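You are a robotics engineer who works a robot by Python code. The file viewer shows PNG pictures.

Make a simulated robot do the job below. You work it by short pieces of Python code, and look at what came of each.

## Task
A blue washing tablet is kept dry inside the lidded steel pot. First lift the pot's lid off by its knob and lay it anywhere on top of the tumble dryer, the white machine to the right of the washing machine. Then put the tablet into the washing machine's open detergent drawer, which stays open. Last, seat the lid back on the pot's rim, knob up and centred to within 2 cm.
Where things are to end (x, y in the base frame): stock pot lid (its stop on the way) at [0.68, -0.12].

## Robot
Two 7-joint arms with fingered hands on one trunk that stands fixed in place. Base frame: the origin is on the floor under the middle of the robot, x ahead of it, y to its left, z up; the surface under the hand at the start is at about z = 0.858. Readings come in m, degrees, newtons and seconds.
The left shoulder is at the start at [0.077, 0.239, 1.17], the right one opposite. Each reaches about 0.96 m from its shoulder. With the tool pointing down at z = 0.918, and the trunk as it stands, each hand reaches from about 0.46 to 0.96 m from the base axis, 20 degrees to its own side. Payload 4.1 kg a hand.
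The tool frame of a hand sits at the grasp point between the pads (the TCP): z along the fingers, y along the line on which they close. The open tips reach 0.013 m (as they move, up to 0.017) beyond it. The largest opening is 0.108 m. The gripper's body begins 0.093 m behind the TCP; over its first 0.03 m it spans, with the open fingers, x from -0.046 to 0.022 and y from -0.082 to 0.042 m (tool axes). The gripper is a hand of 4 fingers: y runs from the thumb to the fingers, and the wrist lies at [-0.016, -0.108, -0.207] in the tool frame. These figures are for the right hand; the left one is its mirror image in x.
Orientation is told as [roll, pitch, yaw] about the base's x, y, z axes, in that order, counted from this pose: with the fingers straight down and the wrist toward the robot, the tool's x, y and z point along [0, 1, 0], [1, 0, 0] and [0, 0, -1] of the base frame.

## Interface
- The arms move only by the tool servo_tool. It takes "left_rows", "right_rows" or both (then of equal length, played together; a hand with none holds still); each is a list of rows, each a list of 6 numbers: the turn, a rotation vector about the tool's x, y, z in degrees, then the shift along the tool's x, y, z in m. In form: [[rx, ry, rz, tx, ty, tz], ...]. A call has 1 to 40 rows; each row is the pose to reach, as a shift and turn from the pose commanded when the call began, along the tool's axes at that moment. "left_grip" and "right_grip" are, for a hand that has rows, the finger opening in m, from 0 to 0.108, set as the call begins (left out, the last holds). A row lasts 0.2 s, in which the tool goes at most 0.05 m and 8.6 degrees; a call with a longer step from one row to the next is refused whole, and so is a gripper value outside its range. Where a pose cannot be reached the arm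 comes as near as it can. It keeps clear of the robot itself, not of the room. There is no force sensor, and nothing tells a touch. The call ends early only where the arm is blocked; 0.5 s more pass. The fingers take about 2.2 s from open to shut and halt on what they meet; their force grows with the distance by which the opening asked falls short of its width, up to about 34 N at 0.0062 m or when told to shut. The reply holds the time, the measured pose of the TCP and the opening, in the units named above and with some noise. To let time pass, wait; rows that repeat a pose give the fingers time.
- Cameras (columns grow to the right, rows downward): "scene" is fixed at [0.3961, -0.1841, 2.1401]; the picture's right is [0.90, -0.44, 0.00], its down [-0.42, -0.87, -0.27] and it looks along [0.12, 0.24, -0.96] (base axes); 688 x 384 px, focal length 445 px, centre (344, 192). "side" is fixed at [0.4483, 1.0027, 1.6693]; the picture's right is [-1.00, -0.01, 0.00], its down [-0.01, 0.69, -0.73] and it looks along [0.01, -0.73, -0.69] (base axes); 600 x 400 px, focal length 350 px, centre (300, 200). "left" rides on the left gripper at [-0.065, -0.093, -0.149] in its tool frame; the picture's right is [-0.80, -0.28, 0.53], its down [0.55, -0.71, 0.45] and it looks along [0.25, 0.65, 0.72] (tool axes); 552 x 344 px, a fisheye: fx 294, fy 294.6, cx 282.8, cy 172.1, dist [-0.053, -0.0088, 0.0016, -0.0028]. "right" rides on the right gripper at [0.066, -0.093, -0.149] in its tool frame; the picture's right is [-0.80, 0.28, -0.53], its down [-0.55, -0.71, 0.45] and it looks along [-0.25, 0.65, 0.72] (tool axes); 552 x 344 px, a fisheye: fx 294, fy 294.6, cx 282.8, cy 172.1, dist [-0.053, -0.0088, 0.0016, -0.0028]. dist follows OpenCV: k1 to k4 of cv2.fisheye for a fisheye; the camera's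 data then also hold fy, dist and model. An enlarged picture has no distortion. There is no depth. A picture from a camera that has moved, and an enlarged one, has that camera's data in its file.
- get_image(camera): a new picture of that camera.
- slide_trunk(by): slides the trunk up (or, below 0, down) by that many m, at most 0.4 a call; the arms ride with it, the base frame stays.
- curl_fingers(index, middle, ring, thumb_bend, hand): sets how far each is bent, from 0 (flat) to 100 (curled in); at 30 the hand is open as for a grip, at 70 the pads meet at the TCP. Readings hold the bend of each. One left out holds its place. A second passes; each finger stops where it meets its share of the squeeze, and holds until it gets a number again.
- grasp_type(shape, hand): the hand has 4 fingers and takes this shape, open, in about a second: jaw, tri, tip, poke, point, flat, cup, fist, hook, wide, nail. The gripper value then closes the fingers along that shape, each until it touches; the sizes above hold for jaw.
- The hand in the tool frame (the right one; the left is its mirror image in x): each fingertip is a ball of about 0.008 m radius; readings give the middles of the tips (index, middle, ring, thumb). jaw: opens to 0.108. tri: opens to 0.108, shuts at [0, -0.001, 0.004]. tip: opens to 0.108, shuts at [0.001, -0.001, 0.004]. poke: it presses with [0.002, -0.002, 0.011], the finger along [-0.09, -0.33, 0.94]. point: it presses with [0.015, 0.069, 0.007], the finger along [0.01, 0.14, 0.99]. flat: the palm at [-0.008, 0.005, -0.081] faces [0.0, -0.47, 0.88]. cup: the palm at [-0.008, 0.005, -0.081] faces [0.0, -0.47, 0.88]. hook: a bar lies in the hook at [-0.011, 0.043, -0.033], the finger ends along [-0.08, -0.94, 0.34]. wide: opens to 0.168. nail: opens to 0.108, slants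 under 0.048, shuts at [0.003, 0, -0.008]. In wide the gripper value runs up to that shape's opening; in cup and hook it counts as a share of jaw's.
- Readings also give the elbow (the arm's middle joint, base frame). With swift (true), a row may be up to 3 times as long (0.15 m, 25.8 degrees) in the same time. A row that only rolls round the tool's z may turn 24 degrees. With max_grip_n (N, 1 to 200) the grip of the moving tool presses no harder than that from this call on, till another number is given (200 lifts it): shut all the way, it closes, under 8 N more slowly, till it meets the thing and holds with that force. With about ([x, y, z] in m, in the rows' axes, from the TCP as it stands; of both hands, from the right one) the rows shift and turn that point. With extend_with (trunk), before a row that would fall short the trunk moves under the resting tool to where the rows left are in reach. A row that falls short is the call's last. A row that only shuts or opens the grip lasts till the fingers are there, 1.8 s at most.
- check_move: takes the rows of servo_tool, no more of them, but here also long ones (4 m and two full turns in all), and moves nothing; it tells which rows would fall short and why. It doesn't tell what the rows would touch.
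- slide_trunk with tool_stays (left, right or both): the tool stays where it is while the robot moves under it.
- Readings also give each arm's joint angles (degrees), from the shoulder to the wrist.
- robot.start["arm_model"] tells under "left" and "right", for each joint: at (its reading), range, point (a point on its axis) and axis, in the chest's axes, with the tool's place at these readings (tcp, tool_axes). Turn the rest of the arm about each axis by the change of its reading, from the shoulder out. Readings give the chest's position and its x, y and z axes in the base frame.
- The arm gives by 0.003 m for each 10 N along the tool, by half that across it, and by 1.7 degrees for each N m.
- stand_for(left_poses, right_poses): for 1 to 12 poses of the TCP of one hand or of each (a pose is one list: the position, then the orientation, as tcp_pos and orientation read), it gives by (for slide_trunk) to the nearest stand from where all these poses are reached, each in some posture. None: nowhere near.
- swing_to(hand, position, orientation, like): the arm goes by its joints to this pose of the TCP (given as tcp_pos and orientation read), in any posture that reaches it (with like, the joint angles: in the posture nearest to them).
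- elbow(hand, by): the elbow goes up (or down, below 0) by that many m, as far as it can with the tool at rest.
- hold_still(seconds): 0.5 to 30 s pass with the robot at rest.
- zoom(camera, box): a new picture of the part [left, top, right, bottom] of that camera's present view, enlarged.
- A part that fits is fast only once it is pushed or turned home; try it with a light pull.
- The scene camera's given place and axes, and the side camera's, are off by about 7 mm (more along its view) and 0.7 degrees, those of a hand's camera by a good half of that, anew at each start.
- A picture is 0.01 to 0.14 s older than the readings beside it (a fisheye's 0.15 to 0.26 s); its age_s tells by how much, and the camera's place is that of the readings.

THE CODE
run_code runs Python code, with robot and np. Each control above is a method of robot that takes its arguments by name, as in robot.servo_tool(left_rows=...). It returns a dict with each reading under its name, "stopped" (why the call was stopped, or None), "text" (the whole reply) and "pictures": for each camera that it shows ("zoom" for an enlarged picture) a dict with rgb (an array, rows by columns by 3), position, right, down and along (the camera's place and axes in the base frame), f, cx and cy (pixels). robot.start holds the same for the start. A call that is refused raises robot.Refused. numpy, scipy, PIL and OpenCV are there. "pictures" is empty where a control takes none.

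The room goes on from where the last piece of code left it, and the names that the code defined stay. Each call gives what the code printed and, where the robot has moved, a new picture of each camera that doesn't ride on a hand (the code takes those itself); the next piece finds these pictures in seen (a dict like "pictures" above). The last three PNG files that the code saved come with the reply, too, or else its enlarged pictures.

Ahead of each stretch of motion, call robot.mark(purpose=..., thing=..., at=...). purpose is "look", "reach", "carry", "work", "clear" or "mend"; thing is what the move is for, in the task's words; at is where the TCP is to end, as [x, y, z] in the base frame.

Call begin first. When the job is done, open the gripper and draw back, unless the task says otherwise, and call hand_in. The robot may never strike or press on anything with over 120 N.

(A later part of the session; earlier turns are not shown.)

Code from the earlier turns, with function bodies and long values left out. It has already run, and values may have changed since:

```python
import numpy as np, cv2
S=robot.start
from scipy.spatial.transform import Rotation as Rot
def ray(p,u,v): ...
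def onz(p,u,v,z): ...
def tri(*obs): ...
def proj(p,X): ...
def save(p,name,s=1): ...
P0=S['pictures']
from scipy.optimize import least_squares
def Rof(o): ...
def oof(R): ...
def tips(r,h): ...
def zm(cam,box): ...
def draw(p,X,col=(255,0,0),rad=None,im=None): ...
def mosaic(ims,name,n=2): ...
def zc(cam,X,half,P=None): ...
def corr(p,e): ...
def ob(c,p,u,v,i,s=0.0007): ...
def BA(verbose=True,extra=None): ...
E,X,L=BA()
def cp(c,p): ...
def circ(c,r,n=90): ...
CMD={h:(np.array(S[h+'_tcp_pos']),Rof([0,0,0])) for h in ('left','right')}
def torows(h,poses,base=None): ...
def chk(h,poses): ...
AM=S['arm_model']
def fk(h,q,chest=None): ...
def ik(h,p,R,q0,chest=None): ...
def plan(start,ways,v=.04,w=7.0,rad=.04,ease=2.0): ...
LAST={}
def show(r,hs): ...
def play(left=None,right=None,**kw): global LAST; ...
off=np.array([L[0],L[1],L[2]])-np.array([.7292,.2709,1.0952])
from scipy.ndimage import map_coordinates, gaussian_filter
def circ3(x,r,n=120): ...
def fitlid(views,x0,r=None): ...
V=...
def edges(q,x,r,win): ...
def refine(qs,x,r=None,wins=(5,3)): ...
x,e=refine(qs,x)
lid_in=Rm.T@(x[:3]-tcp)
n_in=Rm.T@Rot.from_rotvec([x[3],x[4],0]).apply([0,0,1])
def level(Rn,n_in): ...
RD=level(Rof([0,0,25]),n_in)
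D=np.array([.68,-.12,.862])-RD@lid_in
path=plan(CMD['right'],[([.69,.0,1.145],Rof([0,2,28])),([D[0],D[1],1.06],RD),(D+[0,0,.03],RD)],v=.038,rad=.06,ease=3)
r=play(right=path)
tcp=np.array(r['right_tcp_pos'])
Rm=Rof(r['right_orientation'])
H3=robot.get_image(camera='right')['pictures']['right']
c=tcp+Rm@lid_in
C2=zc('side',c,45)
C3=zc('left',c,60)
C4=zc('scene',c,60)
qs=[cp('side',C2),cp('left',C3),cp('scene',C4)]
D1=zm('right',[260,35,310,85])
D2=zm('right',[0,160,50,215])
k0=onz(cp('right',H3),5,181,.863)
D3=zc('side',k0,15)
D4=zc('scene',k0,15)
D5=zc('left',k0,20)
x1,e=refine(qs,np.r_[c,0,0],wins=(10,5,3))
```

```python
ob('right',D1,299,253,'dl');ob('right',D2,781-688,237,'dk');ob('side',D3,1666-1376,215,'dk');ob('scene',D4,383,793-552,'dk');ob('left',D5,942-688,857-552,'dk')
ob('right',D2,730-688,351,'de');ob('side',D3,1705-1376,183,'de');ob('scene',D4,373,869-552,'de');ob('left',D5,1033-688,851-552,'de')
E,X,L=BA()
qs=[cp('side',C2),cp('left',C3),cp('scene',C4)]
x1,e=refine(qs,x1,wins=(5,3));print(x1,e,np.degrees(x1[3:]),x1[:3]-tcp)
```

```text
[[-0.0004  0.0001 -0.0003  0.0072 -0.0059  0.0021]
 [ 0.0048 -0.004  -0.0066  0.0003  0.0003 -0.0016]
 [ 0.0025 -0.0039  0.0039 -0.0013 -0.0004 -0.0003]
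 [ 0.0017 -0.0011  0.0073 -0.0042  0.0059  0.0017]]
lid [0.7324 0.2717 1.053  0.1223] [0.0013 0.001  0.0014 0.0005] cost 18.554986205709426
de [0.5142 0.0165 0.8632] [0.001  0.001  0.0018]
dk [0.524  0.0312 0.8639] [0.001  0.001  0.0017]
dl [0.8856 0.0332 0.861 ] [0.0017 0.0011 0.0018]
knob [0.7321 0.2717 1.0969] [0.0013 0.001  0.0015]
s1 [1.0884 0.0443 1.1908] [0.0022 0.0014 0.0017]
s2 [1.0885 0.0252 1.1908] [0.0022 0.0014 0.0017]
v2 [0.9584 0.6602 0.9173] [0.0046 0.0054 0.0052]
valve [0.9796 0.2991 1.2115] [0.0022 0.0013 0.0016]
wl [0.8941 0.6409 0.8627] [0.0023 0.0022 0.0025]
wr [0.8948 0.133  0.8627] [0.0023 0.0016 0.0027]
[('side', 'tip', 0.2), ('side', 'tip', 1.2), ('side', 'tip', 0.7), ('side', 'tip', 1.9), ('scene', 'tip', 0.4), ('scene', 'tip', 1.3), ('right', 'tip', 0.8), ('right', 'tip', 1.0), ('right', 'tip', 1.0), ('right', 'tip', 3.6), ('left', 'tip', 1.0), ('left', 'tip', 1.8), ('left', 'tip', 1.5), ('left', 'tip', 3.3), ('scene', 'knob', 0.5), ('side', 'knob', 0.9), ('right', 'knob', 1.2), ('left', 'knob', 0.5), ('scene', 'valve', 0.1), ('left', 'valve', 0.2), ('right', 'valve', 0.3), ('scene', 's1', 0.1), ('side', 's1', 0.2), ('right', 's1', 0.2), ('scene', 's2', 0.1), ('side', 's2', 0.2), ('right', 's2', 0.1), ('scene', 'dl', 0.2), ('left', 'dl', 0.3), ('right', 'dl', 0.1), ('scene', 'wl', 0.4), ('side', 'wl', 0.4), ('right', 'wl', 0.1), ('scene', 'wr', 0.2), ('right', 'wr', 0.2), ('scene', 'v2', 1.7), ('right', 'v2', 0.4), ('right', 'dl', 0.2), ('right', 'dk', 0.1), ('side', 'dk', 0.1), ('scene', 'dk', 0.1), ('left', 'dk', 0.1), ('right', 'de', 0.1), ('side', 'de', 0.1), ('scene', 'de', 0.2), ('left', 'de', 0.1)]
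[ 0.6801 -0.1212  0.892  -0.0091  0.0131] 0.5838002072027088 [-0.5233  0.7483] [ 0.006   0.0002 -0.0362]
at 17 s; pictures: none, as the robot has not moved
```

```python
D0=CMD['right'][0]+[0,0,-.026]
r=play(right=plan(CMD['right'],[(D0,RD)],v=.009,ease=2))
print(r['right_fingertips'])
tcp=np.array(r['right_tcp_pos']);c=x1[:3]+[0,0,-.026]
C2=zc('side',c,45);C3=zc('left',c,60);C4=zc('scene',c,60)
qs=[cp('side',C2),cp('left',C3),cp('scene',C4)]
x2,e=refine(qs,np.r_[c,0,0],wins=(7,5,3));print(x2,e,np.degrees(x2[3:]),x2[:3]-tcp)
C5=zc('side',c+[-.05,.1,0],18)
mosaic([C5['rgb'],C3['rgb']],'m1.png',2)
T1=zm('scene',[362,112,402,152]);T2=zm('scene',[320,55,450,180]);mosaic([T1['rgb'],T2['rgb']],'m2.png')
```

```text
t 18.3 stopped None chest [0.0016, 0.0006, 1.1723]
right [0.6742, -0.1208, 0.9089] [1.0, 4.3, 25.2] open 0.0276 bend [62.0, 59.0, 100.0, 59.0] q [69.6, 53.3, -74.1, 109.6, 56.0, -60.2, 53.7] cmd [ 0.6762 -0.1211  0.9011] [ 1.   4.9 25. ]
[[0.0102, 0.0198, 0.0024], [-0.0094, 0.0232, 0.0031], [-0.0269, -0.0058, -0.0704], [-0.0008, -0.0184, 0.0023]]
[ 0.6796 -0.1199  0.8739  0.0014  0.0079] 0.664558593956005 [0.0825 0.4546] [ 0.0054  0.0009 -0.035 ]
at 18 s; pictures: scene, side, m1.png, m2.png
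```

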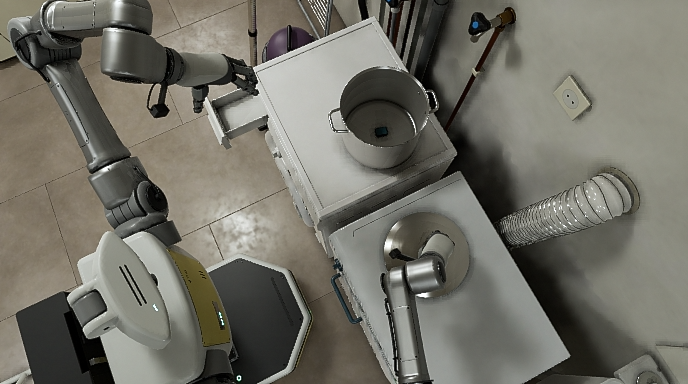

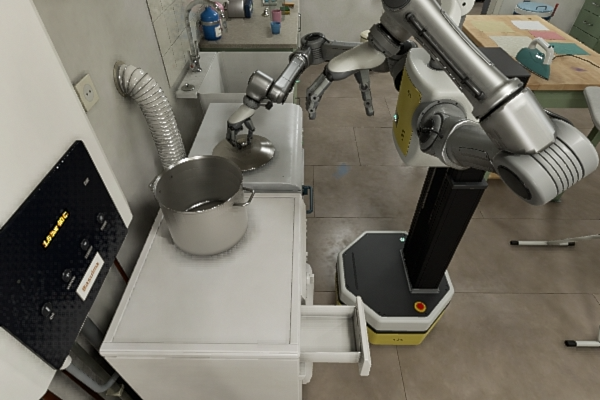

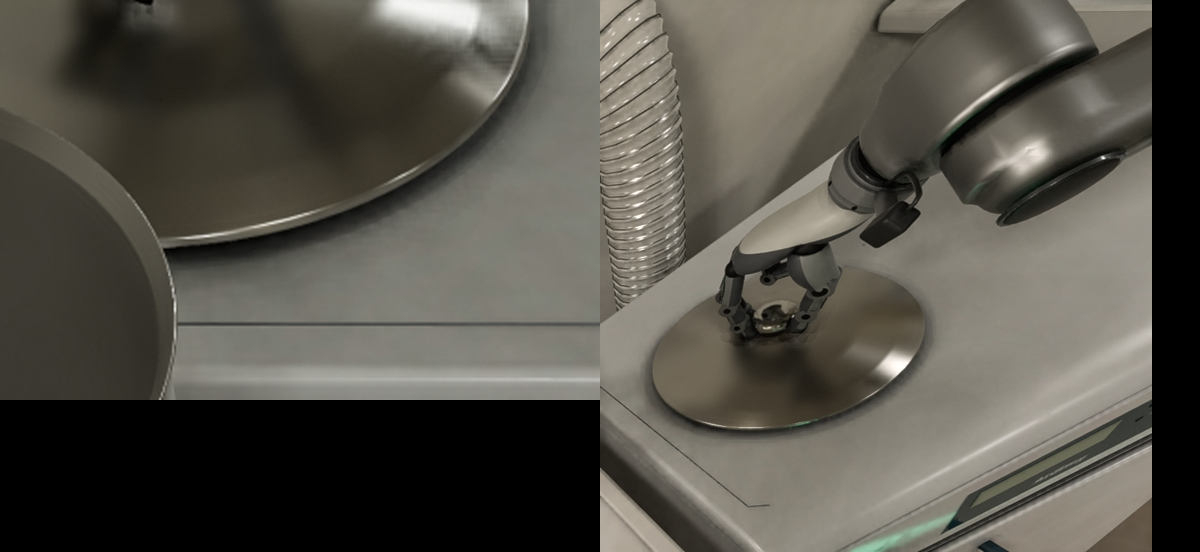

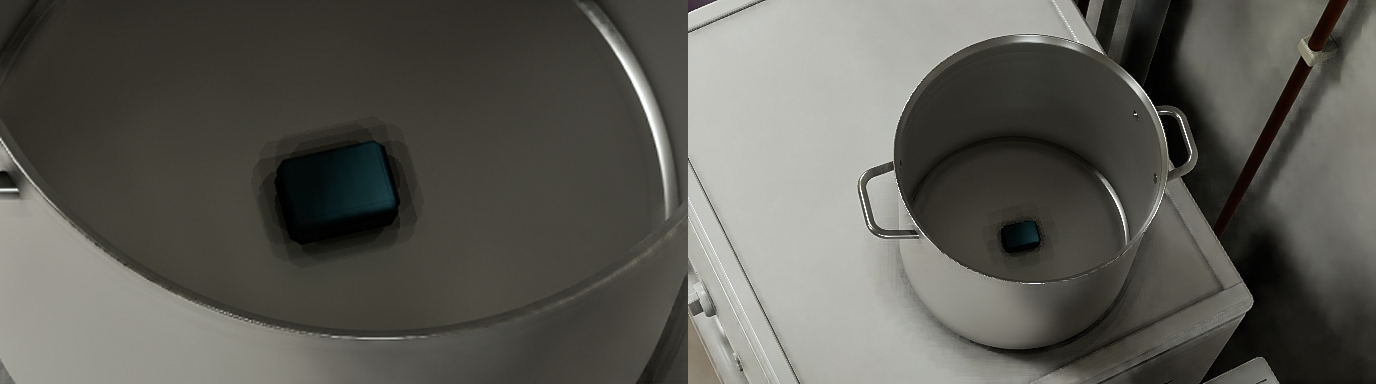

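```python
robot.mark(purpose='clear',thing="pot's lid",at=[.676,-.121,.985])
p1=D0+[0,0,.008];p2=D0+[0,0,.012]
path=[(p1,RD),(p1,RD),(p2,RD),(p2,RD),(p2,RD)]+plan((p2,RD),[(np.array([.676,-.121,.985]),RD)],v=.025,ease=2)
r=play(right=path,right_grip=.075)
C2=zc('side',c,45);C3=zc('left',c,60);C4=zc('scene',c,60)
qs=[cp('side',C2),cp('left',C3),cp('scene',C4)]
x3,e=refine(qs,x2,wins=(7,5,3));print(x3,e,np.degrees(x3[3:]))
q=cp('scene',T1)
for z in (.875,.88):
    Pc=np.array([onz(q,u,v,z) for u,v in [(279,159),(381,138),(396,204),(293,226)]]);print(Pc,Pc.mean(0),np.linalg.norm(np.diff(Pc,axis=0),axis=1),np.degrees(np.arctan2(*(Pc[1]-Pc[0]+Pc[2]-Pc[3])[[1,0]])))
Q1=zm('side',[140,140,270,270]);Q2=zm('left',[255,50,405,200])
qp=[cp('side',Q1),cp('left',Q2),cp('scene',T2)]
xr,e=refine(qp,np.r_[L[:3],0,0],r=.1215,wins=(7,5,3));print(xr,e)
mosaic([draw(q,circ3(xr,.1215,60)) for q in qp],'m1.png',3)
g=np.clip((T1['rgb']/255.)**.5*330,0,255).astype(np.uint8)[110:270,250:430];save(g,'m2.png',4)
```

```text
t 20.7 stopped None chest [0.0035, 0.0005, 1.1736]
right [0.6727, -0.1211, 0.9859] [0.7, 4.9, 25.2] open 0.0748 bend [42.0, 42.0, 95.0, 42.0] q [76.5, 56.1, -71.0, 111.7, 65.3, -65.2, 52.0] cmd [ 0.676 -0.121  0.985] [ 1.   4.9 25. ]
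[ 0.6817 -0.1189  0.8735 -0.0024  0.0087] 0.5021248780568768 [-0.1395  0.4982]
[[0.7237 0.2879 0.875 ]
 [0.7565 0.28   0.875 ]
 [0.7502 0.2575 0.875 ]
 [0.7171 0.2652 0.875 ]] [0.7369 0.2727 0.875 ] [0.0338 0.0234 0.034 ] -13.354384036544536
[[0.7224 0.2861 0.88  ]
 [0.7551 0.2782 0.88  ]
 [0.7488 0.2558 0.88  ]
 [0.7158 0.2635 0.88  ]] [0.7355 0.2709 0.88  ] [0.0336 0.0233 0.0339] -13.354384036544507
[0.7324 0.2712 1.0505 0.0036 0.0184] 0.7084523220987418
at 21 s; pictures: scene, side, m2.png
```

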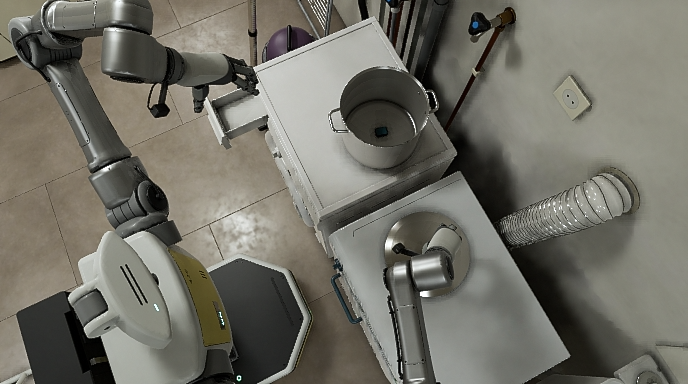

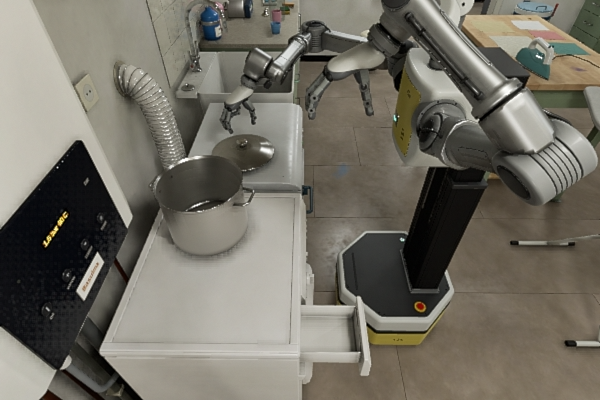

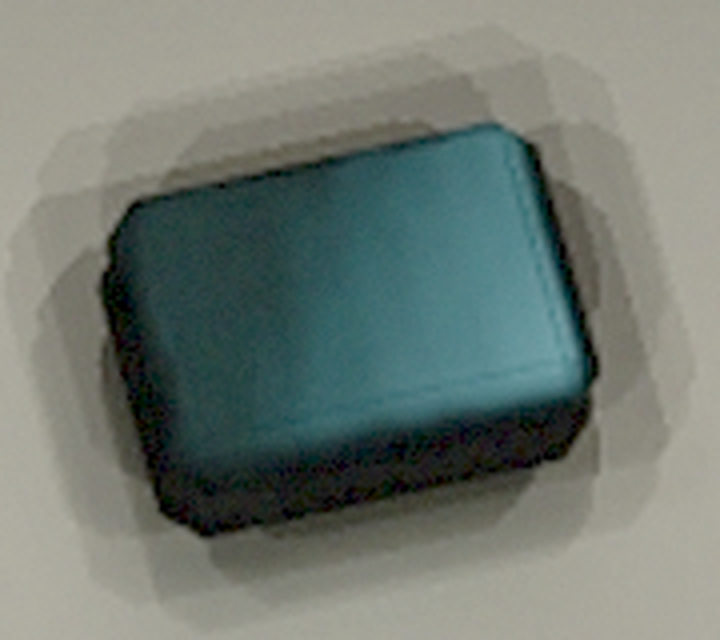

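```python
RN=LAST
def toolpose(r,h): return np.array(r[h+'_tcp_pos']),Rof(r[h+'_orientation'])
pl,Rl=toolpose(RN,'left');pr,Rr=toolpose(RN,'right')
print(pl,oof(Rl),RN['left_joint angles'])
wl=pl+Rl@[.016,-.108,-.207];wr=pr+Rr@[-.016,-.108,-.207]
Pn={'scene':P0['scene'],'side':P0['side'],'left':robot.get_image(camera='left')['pictures']['left'],'right':robot.get_image(camera='right')['pictures']['right']}
W1=zc('side',wl+[0,0,-.05],62);W2=zc('scene',wl+[.02,-.02,-.03],62)
W3=zc('side',wr+[0,0,-.03],38);W4=zc('scene',wr,48);W5=zc('left',wr+[0,0,-.03],70,Pn)
for n,w in zip('12345',(W1,W2,W3,W4,W5)): save(w,'w%s.png'%n,2)
mosaic([w['rgb'] for w in (W1,W2,W3,W4,W5)],'m1.png',3)
```

```text
[0.3639 0.3244 1.3001] [-0.1  0.1  0. ] [20.1, 114.6, 30.4, 114.5, -66.5, 91.3, -140.1]
at 21 s; pictures: w3.png, w4.png, w5.png
```

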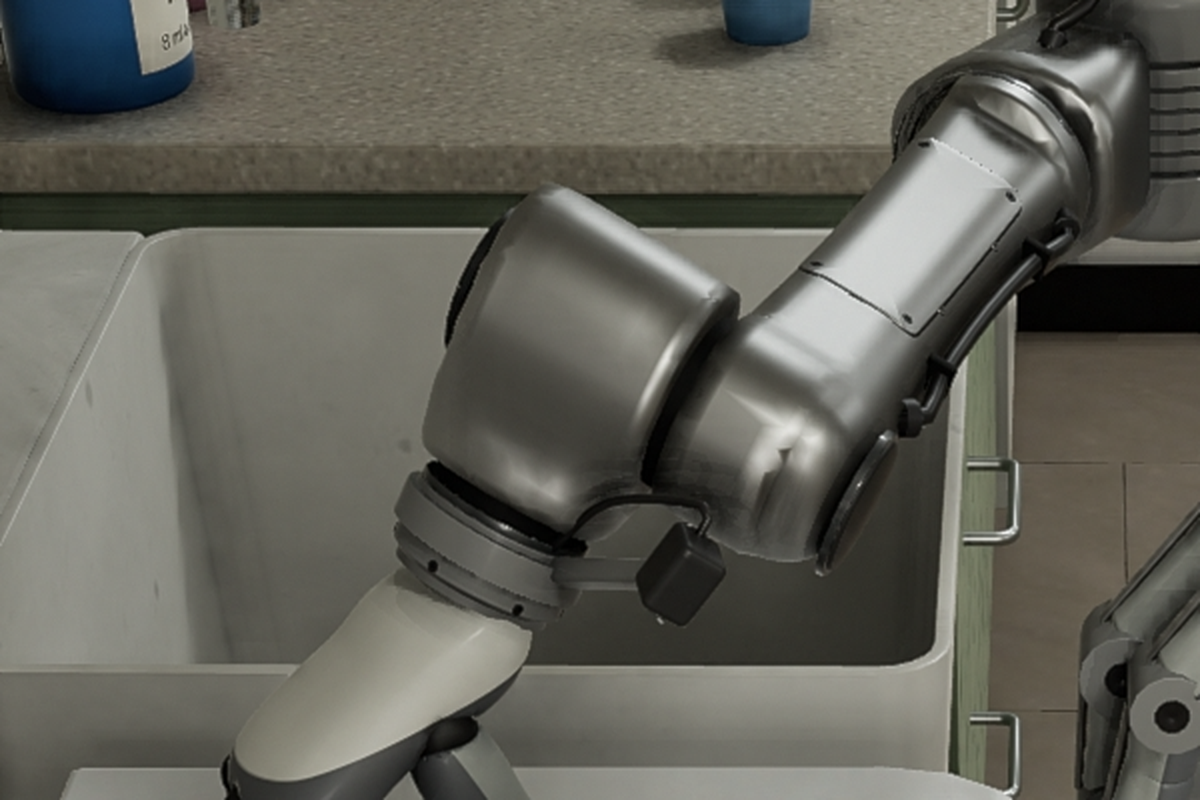

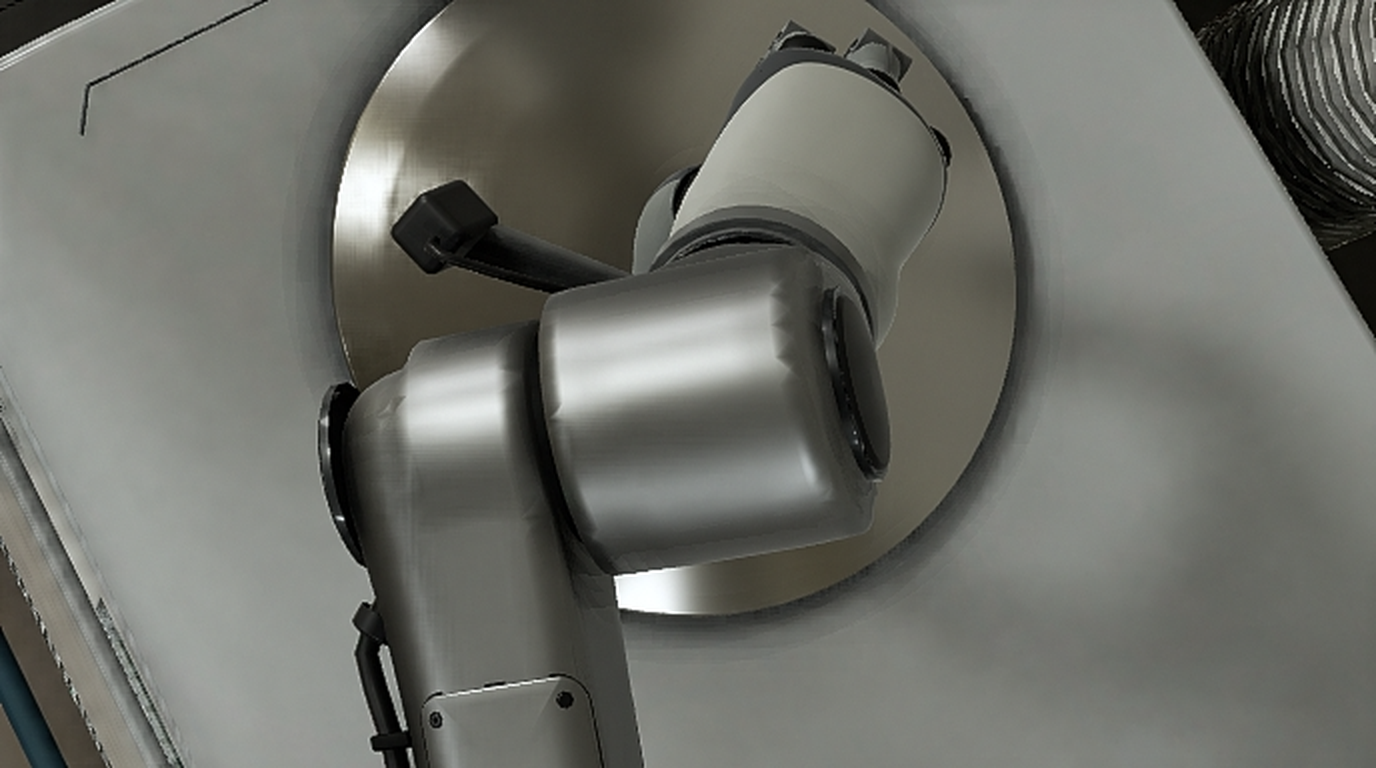

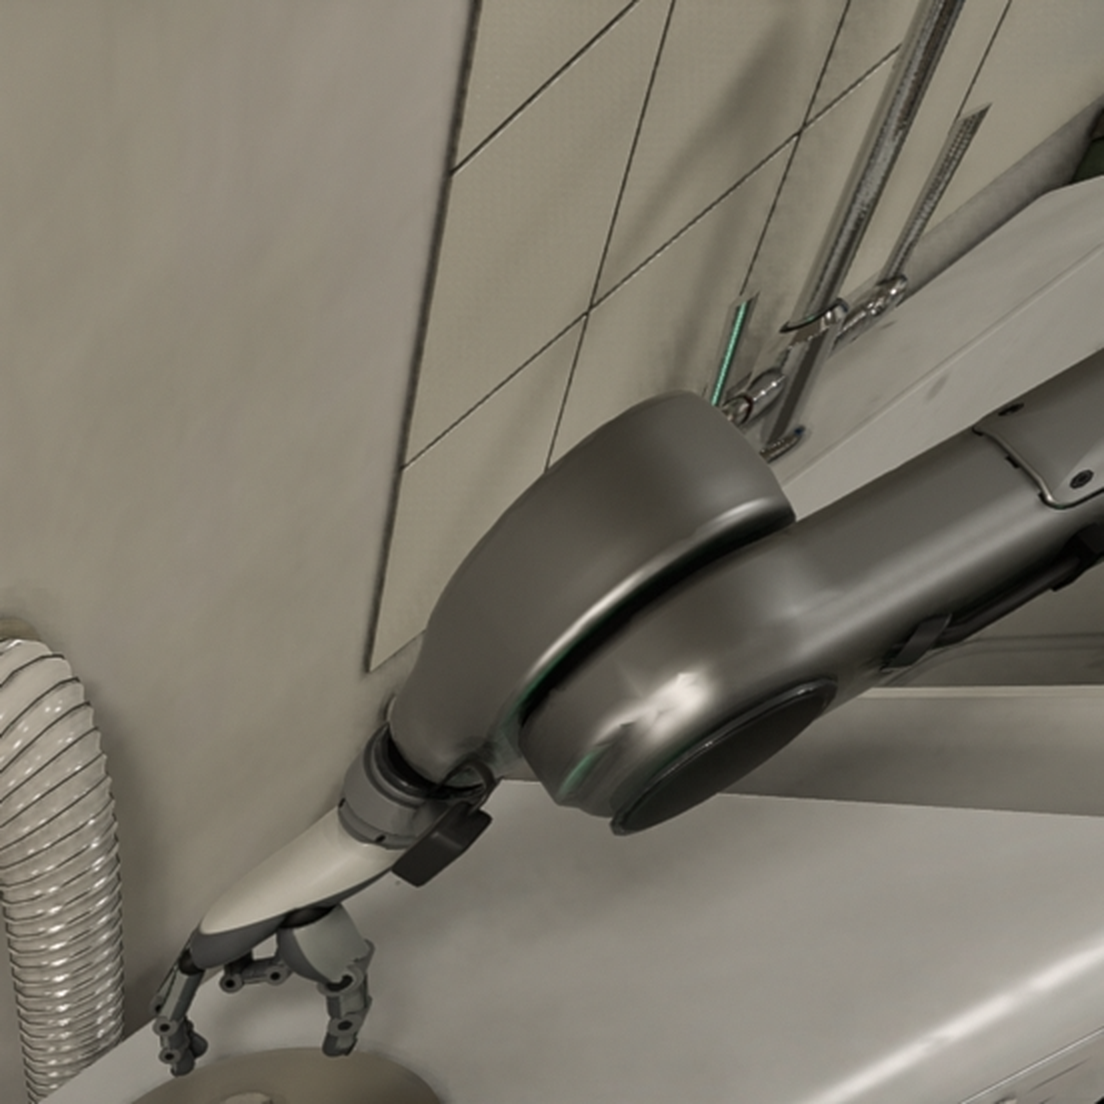

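View /workdir/runs/start0/m1.png

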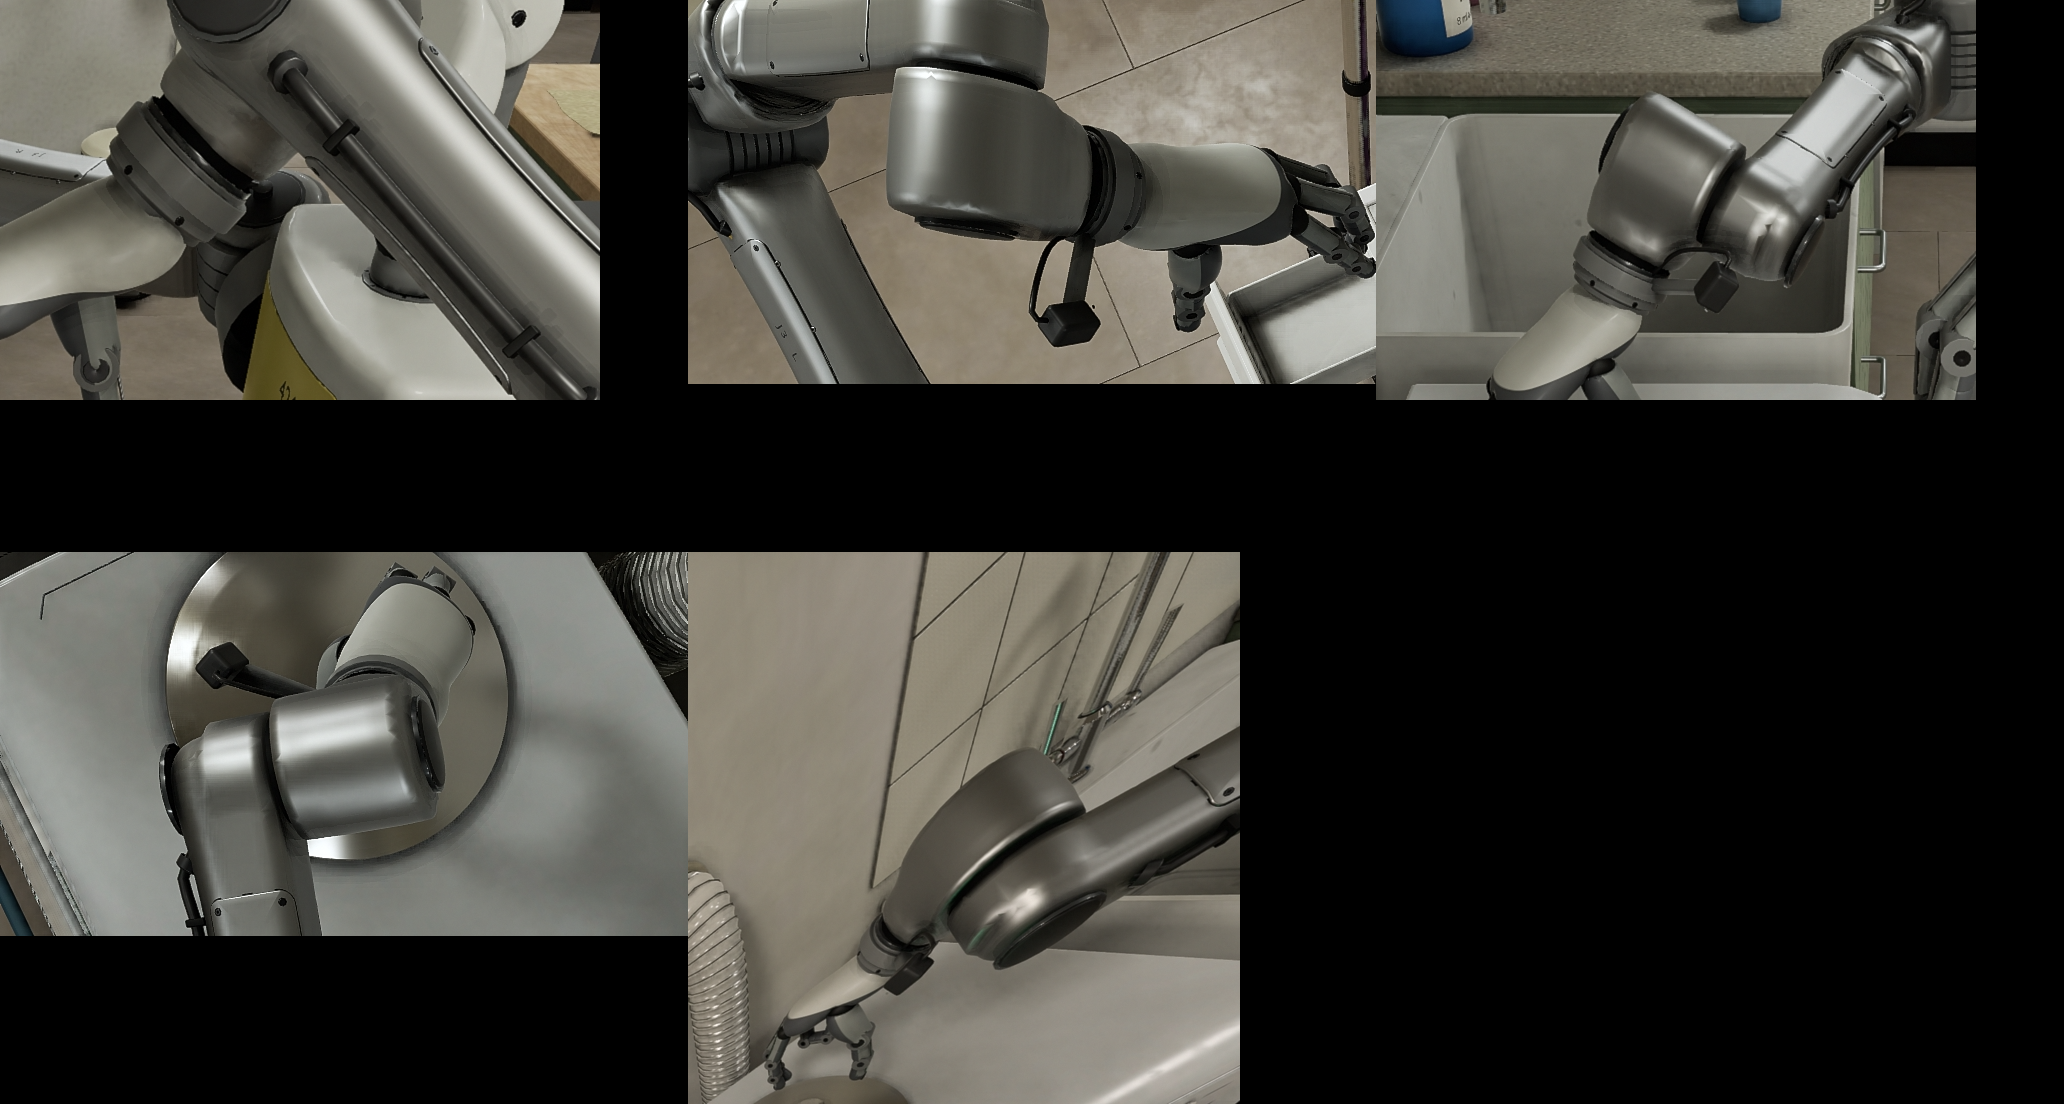

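```python
def axes(h,q):
    m=AM[h];T=np.eye(3);out=[]
    for i in range(7):
        a=np.array(m['axis'][i]);a/=np.linalg.norm(a);out.append(T@a)
        T=T@Rot.from_rotvec(a*np.radians(q[i]-m['at'][i])).as_matrix()
    return np.array(out)@np.array(S['chest axes'])
def ring(c,a,r,n=36):
    a=a/np.linalg.norm(a);u=np.cross(a,[.3,.5,.81]);u/=np.linalg.norm(u);v=np.cross(a,u);t=np.linspace(0,2*np.pi,n,endpoint=False)
    return c+r*(np.outer(np.cos(t),u)+np.outer(np.sin(t),v))
def body(h,p,R,q):
    m=1 if h=='right' else -1
    W=p+R@[-.016*m,-.108,-.207];a7=R@np.array([0,.605,.796]);A=axes(h,q);a6=A[5]*SG[h];a5=-A[4]*np.sign(A[4]@(fk(h,q)[2][5]-fk(h,q)[2][3]))
    out={}
    out['j6']=np.vstack([ring(W+a6*s,a6,rr) for s,rr in((-.046,.03),(-.038,.046),(0,.046),(.04,.046))])
    out['link']=np.vstack([ring(W+a6*s,a6,rr) for s,rr in((.045,.043),(.075,.043),(.092,.036),(.104,.03))])
    b=np.cross(a5,a6);t=np.linspace(0,2*np.pi,20,endpoint=False)
    se=lambda x:np.sign(x)*abs(x)**.5
    out['fore']=np.vstack([W+a5*s+a6*.066+np.outer(se(np.cos(t))*.031,a6)+np.outer(se(np.sin(t))*.033,b) for s in np.arange(.03,.2,.02)])
    out['flange']=np.vstack([ring(W+a7*s,a7,rr) for s,rr in((.055,.034),(.066,.037),(.08,.037),(.09,.033))])
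    cc=p+R@[.066*m,-.093,-.149];cr=R@np.array([-.8,.28*m,-.53*m]);cd=R@np.array([-.55*m,-.71,.45]);ca=R@np.array([-.25*m,.65,.72])
    out['cam']=np.array([cc+cr*i*.012+cd*j*.012+ca*k for i in(-1,0,1) for j in(-1,0,1) for k in(-.002,-.014,-.026) if abs(i)+abs(j)>0])
    return out
SG={'right':1,'left':1}
for h,pp,RR in (('right',pr,Rr),('left',pl,Rl)): print(h,axes(h,RN[h+'_joint angles'])[4:])
SG={'right':-1,'left':1}
COL={'j6':(255,0,0),'link':(0,255,0),'fore':(0,160,255),'flange':(255,255,0),'cam':(255,0,255)}
def over(q,Bd):
    im=q['rgb'].copy()
    for k,v in Bd.items(): im=draw(q,v,COL.get(k,(255,255,255)),im=im)
    return im
Br=body('right',pr,Rr,RN['right_joint angles']);Bl=body('left',pl,Rl,RN['left_joint angles'])
mosaic([over(cp('side',W1),Bl),over(cp('scene',W2),Bl),over(cp('side',W3),Br),over(cp('scene',W4),Br)],'m4.png',2)
```

```text
right [[ 0.3275  0.9436 -0.0486]
 [ 0.8673 -0.2799  0.4116]
 [ 0.4776  0.235  -0.8465]]
left [[-0.5984  0.6413 -0.4803]
 [ 0.5123  0.7671  0.3861]
 [-0.6023  0.0004  0.7983]]
at 21 s; pictures: m4.png
```

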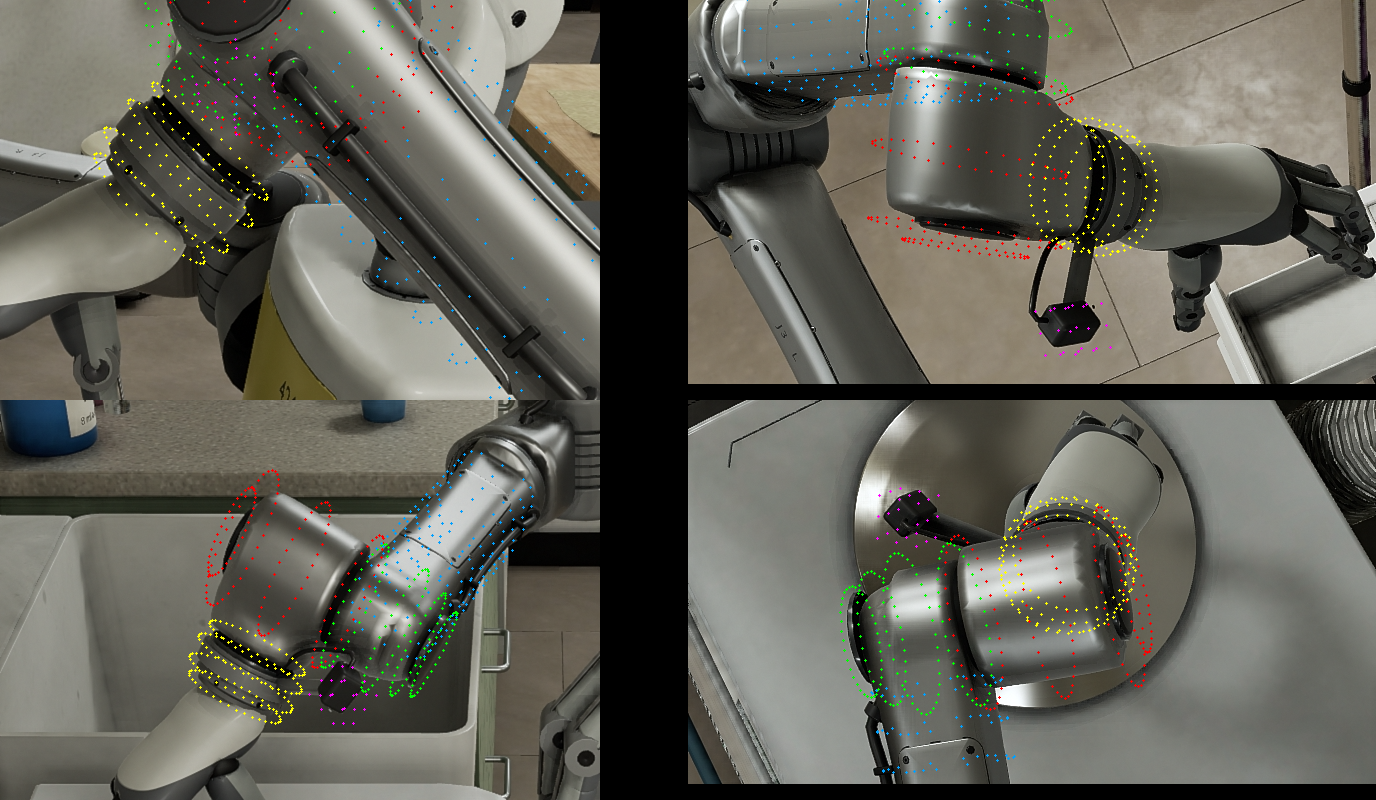

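```python
PC=np.array([.7324,.2715,0])
T3=zm('scene',[335,60,435,172])
ims=[]
for c_,p_ in (('scene',T3),('side',Q1),('left',Q2)):
    q=cp(c_,p_);im=(np.clip((q['rgb']/255.)**.7*280,0,255)).astype(np.uint8)
    im=draw(q,circ(PC+[0,0,1.051],.1215,60),im=im);im=draw(q,circ(PC+[0,0,1.043],.114,60),(0,255,0),im=im);im=draw(q,circ(PC+[0,0,.872],.114,60),(0,200,255),im=im)
    ims.append(im)
mosaic(ims,'m5.png',3)
def body(h,p,R,q):
    m=1 if h=='right' else -1
    W=p+R@[-.016*m,-.108,-.207];a7=R@np.array([0,.605,.796]);A=axes(h,q);a6=A[5]*SG[h];P=fk(h,q)[2];a5=-A[4]*np.sign(A[4]@(P[5]-P[3]))
    out={}
    out['j6']=np.vstack([ring(W+a6*s,a6,rr) for s,rr in((-.041,.028),(-.034,.041),(-.015,.041),(0,.041),(.02,.041),(.042,.041))])
    out['link']=np.vstack([ring(W+a6*s,a6,rr) for s,rr in((.045,.038),(.06,.038),(.075,.038),(.09,.032),(.102,.027))])
    b=np.cross(a5,a6);t=np.linspace(0,2*np.pi,20,endpoint=False);se=lambda x:np.sign(x)*abs(x)**.5
    out['fore']=np.vstack([W+a5*s+a6*.068+np.outer(se(np.cos(t))*.028,a6)+np.outer(se(np.sin(t))*.03,b) for s in np.arange(.02,.22,.012)])
    out['flange']=np.vstack([ring(W+a7*s,a7,rr) for s,rr in((.035,.036),(.045,.033),(.055,.032),(.066,.034),(.08,.034),(.09,.03))])
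    cc=p+R@[.066*m,-.093,-.149];cr=R@np.array([-.8,.28*m,-.53*m]);cd=R@np.array([-.55*m,-.71,.45]);ca=R@np.array([-.25*m,.65,.72])
    out['cam']=np.array([cc+cr*i*.011+cd*j*.011+ca*k for i in(-1,0,1) for j in(-1,0,1) for k in(-.002,-.014,-.026) if abs(i)+abs(j)>0])
    return out
def potdist(Pt):
    r=np.hypot(*(Pt[:,:2]-PC[:2]).T);z=Pt[:,2]
    dr=np.maximum(.114-r,r-.122);dz=z-1.052
    return np.where(dz>0,np.hypot(np.maximum(dr,0),dz),np.where(r<.114,dr,-np.minimum(-dz,r-.114)))
def Rg(yaw,th,ph): return Rof([0,0,yaw])@Rot.from_euler('x',th,degrees=True).as_matrix()@Rot.from_euler('y',ph,degrees=True).as_matrix()
print(Rg(0,10,0)@[.016,-.108,-.207],Rg(0,0,10)@[.016,-.108,-.207],oof(Rg(0,10,0)))
TB=np.array([.7355,.271,.875]);chest=np.array(RN['chest position'])
qs0=np.array(RN['left_joint angles']);print(fk('left',qs0,chest)[0]-pl)
def track(h,q,start,poses,chest):
    out=[]
    for p,R in poses: q,e=ik(h,p,R,q,chest);out.append((q,e))
    return out
for yaw in (-13.4,-103.4):
    R=Rg(yaw,15,0)
    path=plan(CMD['left'],[(TB+[0,0,.25],R),(TB,R)],v=.08,w=15,ease=0)
    tr=track('left',qs0,None,path,chest);q=tr[-1][0];print(yaw,q.round(0),tr[-1][1],fk('left',q,chest)[2][3])
    for th in (5,10,15,20,25):
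        for ph in (-10,-5,0,5,10):
            R=Rg(yaw,th,ph);q1,e=ik('left',TB,R,q,chest);Bd=body('left',TB,R,q1)
            print(' ',th,ph,round(e,1),{k:int(potdist(v).min()*1000) for k,v in Bd.items()})
```

```text
[-0.0704  0.016   0.2226] [-0.108  -0.0202  0.2066] [ 0. 10.  0.]
[-0.0034 -0.0022  0.0017]
-13.4 [ -66.  147.   40.   90.  -57.   21. -172.] 146.61131770136862 [0.2984 0.4782 1.3496]
  5 -10 129.6 {'j6': -10, 'link': -8, 'fore': 38, 'flange': 0, 'cam': 1}
  5 -5 128.3 {'j6': -3, 'link': -1, 'fore': 35, 'flange': 8, 'cam': -4}
  5 0 129.2 {'j6': 2, 'link': 4, 'fore': 34, 'flange': 13, 'cam': -10}
  5 5 131.9 {'j6': -1, 'link': 19, 'fore': 40, 'flange': 15, 'cam': -17}
  5 10 135.2 {'j6': -4, 'link': 36, 'fore': 50, 'flange': 14, 'cam': -25}
  10 -10 137.2 {'j6': -2, 'link': -2, 'fore': 34, 'flange': 11, 'cam': 17}
  10 -5 136.4 {'j6': 6, 'link': 5, 'fore': 34, 'flange': 20, 'cam': 8}
  10 0 137.3 {'j6': 16, 'link': 11, 'fore': 37, 'flange': 27, 'cam': -1}
  10 5 139.8 {'j6': 15, 'link': 25, 'fore': 43, 'flange': 30, 'cam': -8}
  10 10 143.0 {'j6': 9, 'link': 45, 'fore': 55, 'flange': 29, 'cam': -16}
  15 -10 146.0 {'j6': 5, 'link': 3, 'fore': 33, 'flange': 20, 'cam': 33}
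  15 -5 145.6 {'j6': 17, 'link': 10, 'fore': 37, 'flange': 33, 'cam': 23}
  15 0 146.6 {'j6': 29, 'link': 19, 'fore': 41, 'flange': 42, 'cam': 11}
  15 5 148.9 {'j6': 34, 'link': 32, 'fore': 48, 'flange': 46, 'cam': -1}
  15 10 152.0 {'j6': 26, 'link': 52, 'fore': 62, 'flange': 43, 'cam': -9}
  20 -10 155.9 {'j6': 14, 'link': 6, 'fore': 34, 'flange': 29, 'cam': 48}
  20 -5 155.9 {'j6': 29, 'link': 13, 'fore': 39, 'flange': 43, 'cam': 36}
  20 0 157.0 {'j6': 42, 'link': 26, 'fore': 45, 'flange': 56, 'cam': 23}
  20 5 159.2 {'j6': 51, 'link': 38, 'fore': 52, 'flange': 63, 'cam': 9}
  20 10 162.1 {'j6': 43, 'link': 56, 'fore': 66, 'flange': 57, 'cam': -3}
  25 -10 166.6 {'j6': 21, 'link': 7, 'fore': 33, 'flange': 33, 'cam': 59}
  25 -5 167.1 {'j6': 37, 'link': 15, 'fore': 40, 'flange': 49, 'cam': 44}
  25 0 168.4 {'j6': 52, 'link': 28, 'fore': 46, 'flange': 61, 'cam': 28}
  25 5 170.4 {'j6': 67, 'link': 41, 'fore': 56, 'flange': 70, 'cam': 14}
  25 10 173.1 {'j6': 57, 'link': 54, 'fore': 68, 'flange': 65, 'cam': 0}
-103.4 [ -66.  147.   39.   94. -164.  -29. -138.] 230.69013599774976 [0.2982 0.4787 1.3491]
  5 -10 246.2 {'j6': -13, 'link': 40, 'fore': 76, 'flange': -4, 'cam': 0}
  5 -5 231.2 {'j6': -9, 'link': 45, 'fore': 82, 'flange': 3, 'cam': -4}
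  5 0 216.2 {'j6': -3, 'link': 50, 'fore': 87, 'flange': 9, 'cam': -10}
  5 5 201.2 {'j6': -3, 'link': 55, 'fore': 89, 'flange': 12, 'cam': -17}
  5 10 186.6 {'j6': -3, 'link': 58, 'fore': 88, 'flange': 11, 'cam': -25}
  10 -10 253.3 {'j6': -3, 'link': 46, 'fore': 86, 'flange': 6, 'cam': 16}
  10 -5 238.1 {'j6': 2, 'link': 53, 'fore': 94, 'flange': 16, 'cam': 7}
  10 0 222.9 {'j6': 8, 'link': 60, 'fore': 99, 'flange': 23, 'cam': -1}
  10 5 207.6 {'j6': 11, 'link': 67, 'fore': 101, 'flange': 27, 'cam': -8}
  10 10 192.5 {'j6': 11, 'link': 72, 'fore': 100, 'flange': 26, 'cam': -16}
  15 -10 261.4 {'j6': 7, 'link': 51, 'fore': 95, 'flange': 16, 'cam': 32}
  15 -5 246.1 {'j6': 17, 'link': 59, 'fore': 103, 'flange': 28, 'cam': 22}
  15 0 230.7 {'j6': 25, 'link': 68, 'fore': 110, 'flange': 38, 'cam': 10}
  15 5 215.2 {'j6': 28, 'link': 77, 'fore': 114, 'flange': 43, 'cam': -1}
  15 10 199.7 {'j6': 28, 'link': 85, 'fore': 114, 'flange': 41, 'cam': -9}
  20 -10 270.4 {'j6': 21, 'link': 55, 'fore': 102, 'flange': 25, 'cam': 47}
  20 -5 255.0 {'j6': 33, 'link': 63, 'fore': 111, 'flange': 39, 'cam': 36}
  20 0 239.4 {'j6': 42, 'link': 73, 'fore': 120, 'flange': 52, 'cam': 23}
  20 5 223.6 {'j6': 46, 'link': 84, 'fore': 126, 'flange': 59, 'cam': 9}
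  20 10 207.9 {'j6': 45, 'link': 95, 'fore': 128, 'flange': 56, 'cam': -2}
  25 -10 279.9 {'j6': 34, 'link': 55, 'fore': 103, 'flange': 30, 'cam': 60}
  25 -5 264.5 {'j6': 48, 'link': 63, 'fore': 114, 'flange': 46, 'cam': 46}
  25 0 248.7 {'j6': 59, 'link': 73, 'fore': 123, 'flange': 59, 'cam': 30}
  25 5 232.7 {'j6': 64, 'link': 85, 'fore': 129, 'flange': 71, 'cam': 16}
  25 10 216.7 {'j6': 61, 'link': 97, 'fore': 127, 'flange': 67, 'cam': 2}
at 21 s; pictures: none, as the robot has not moved
```

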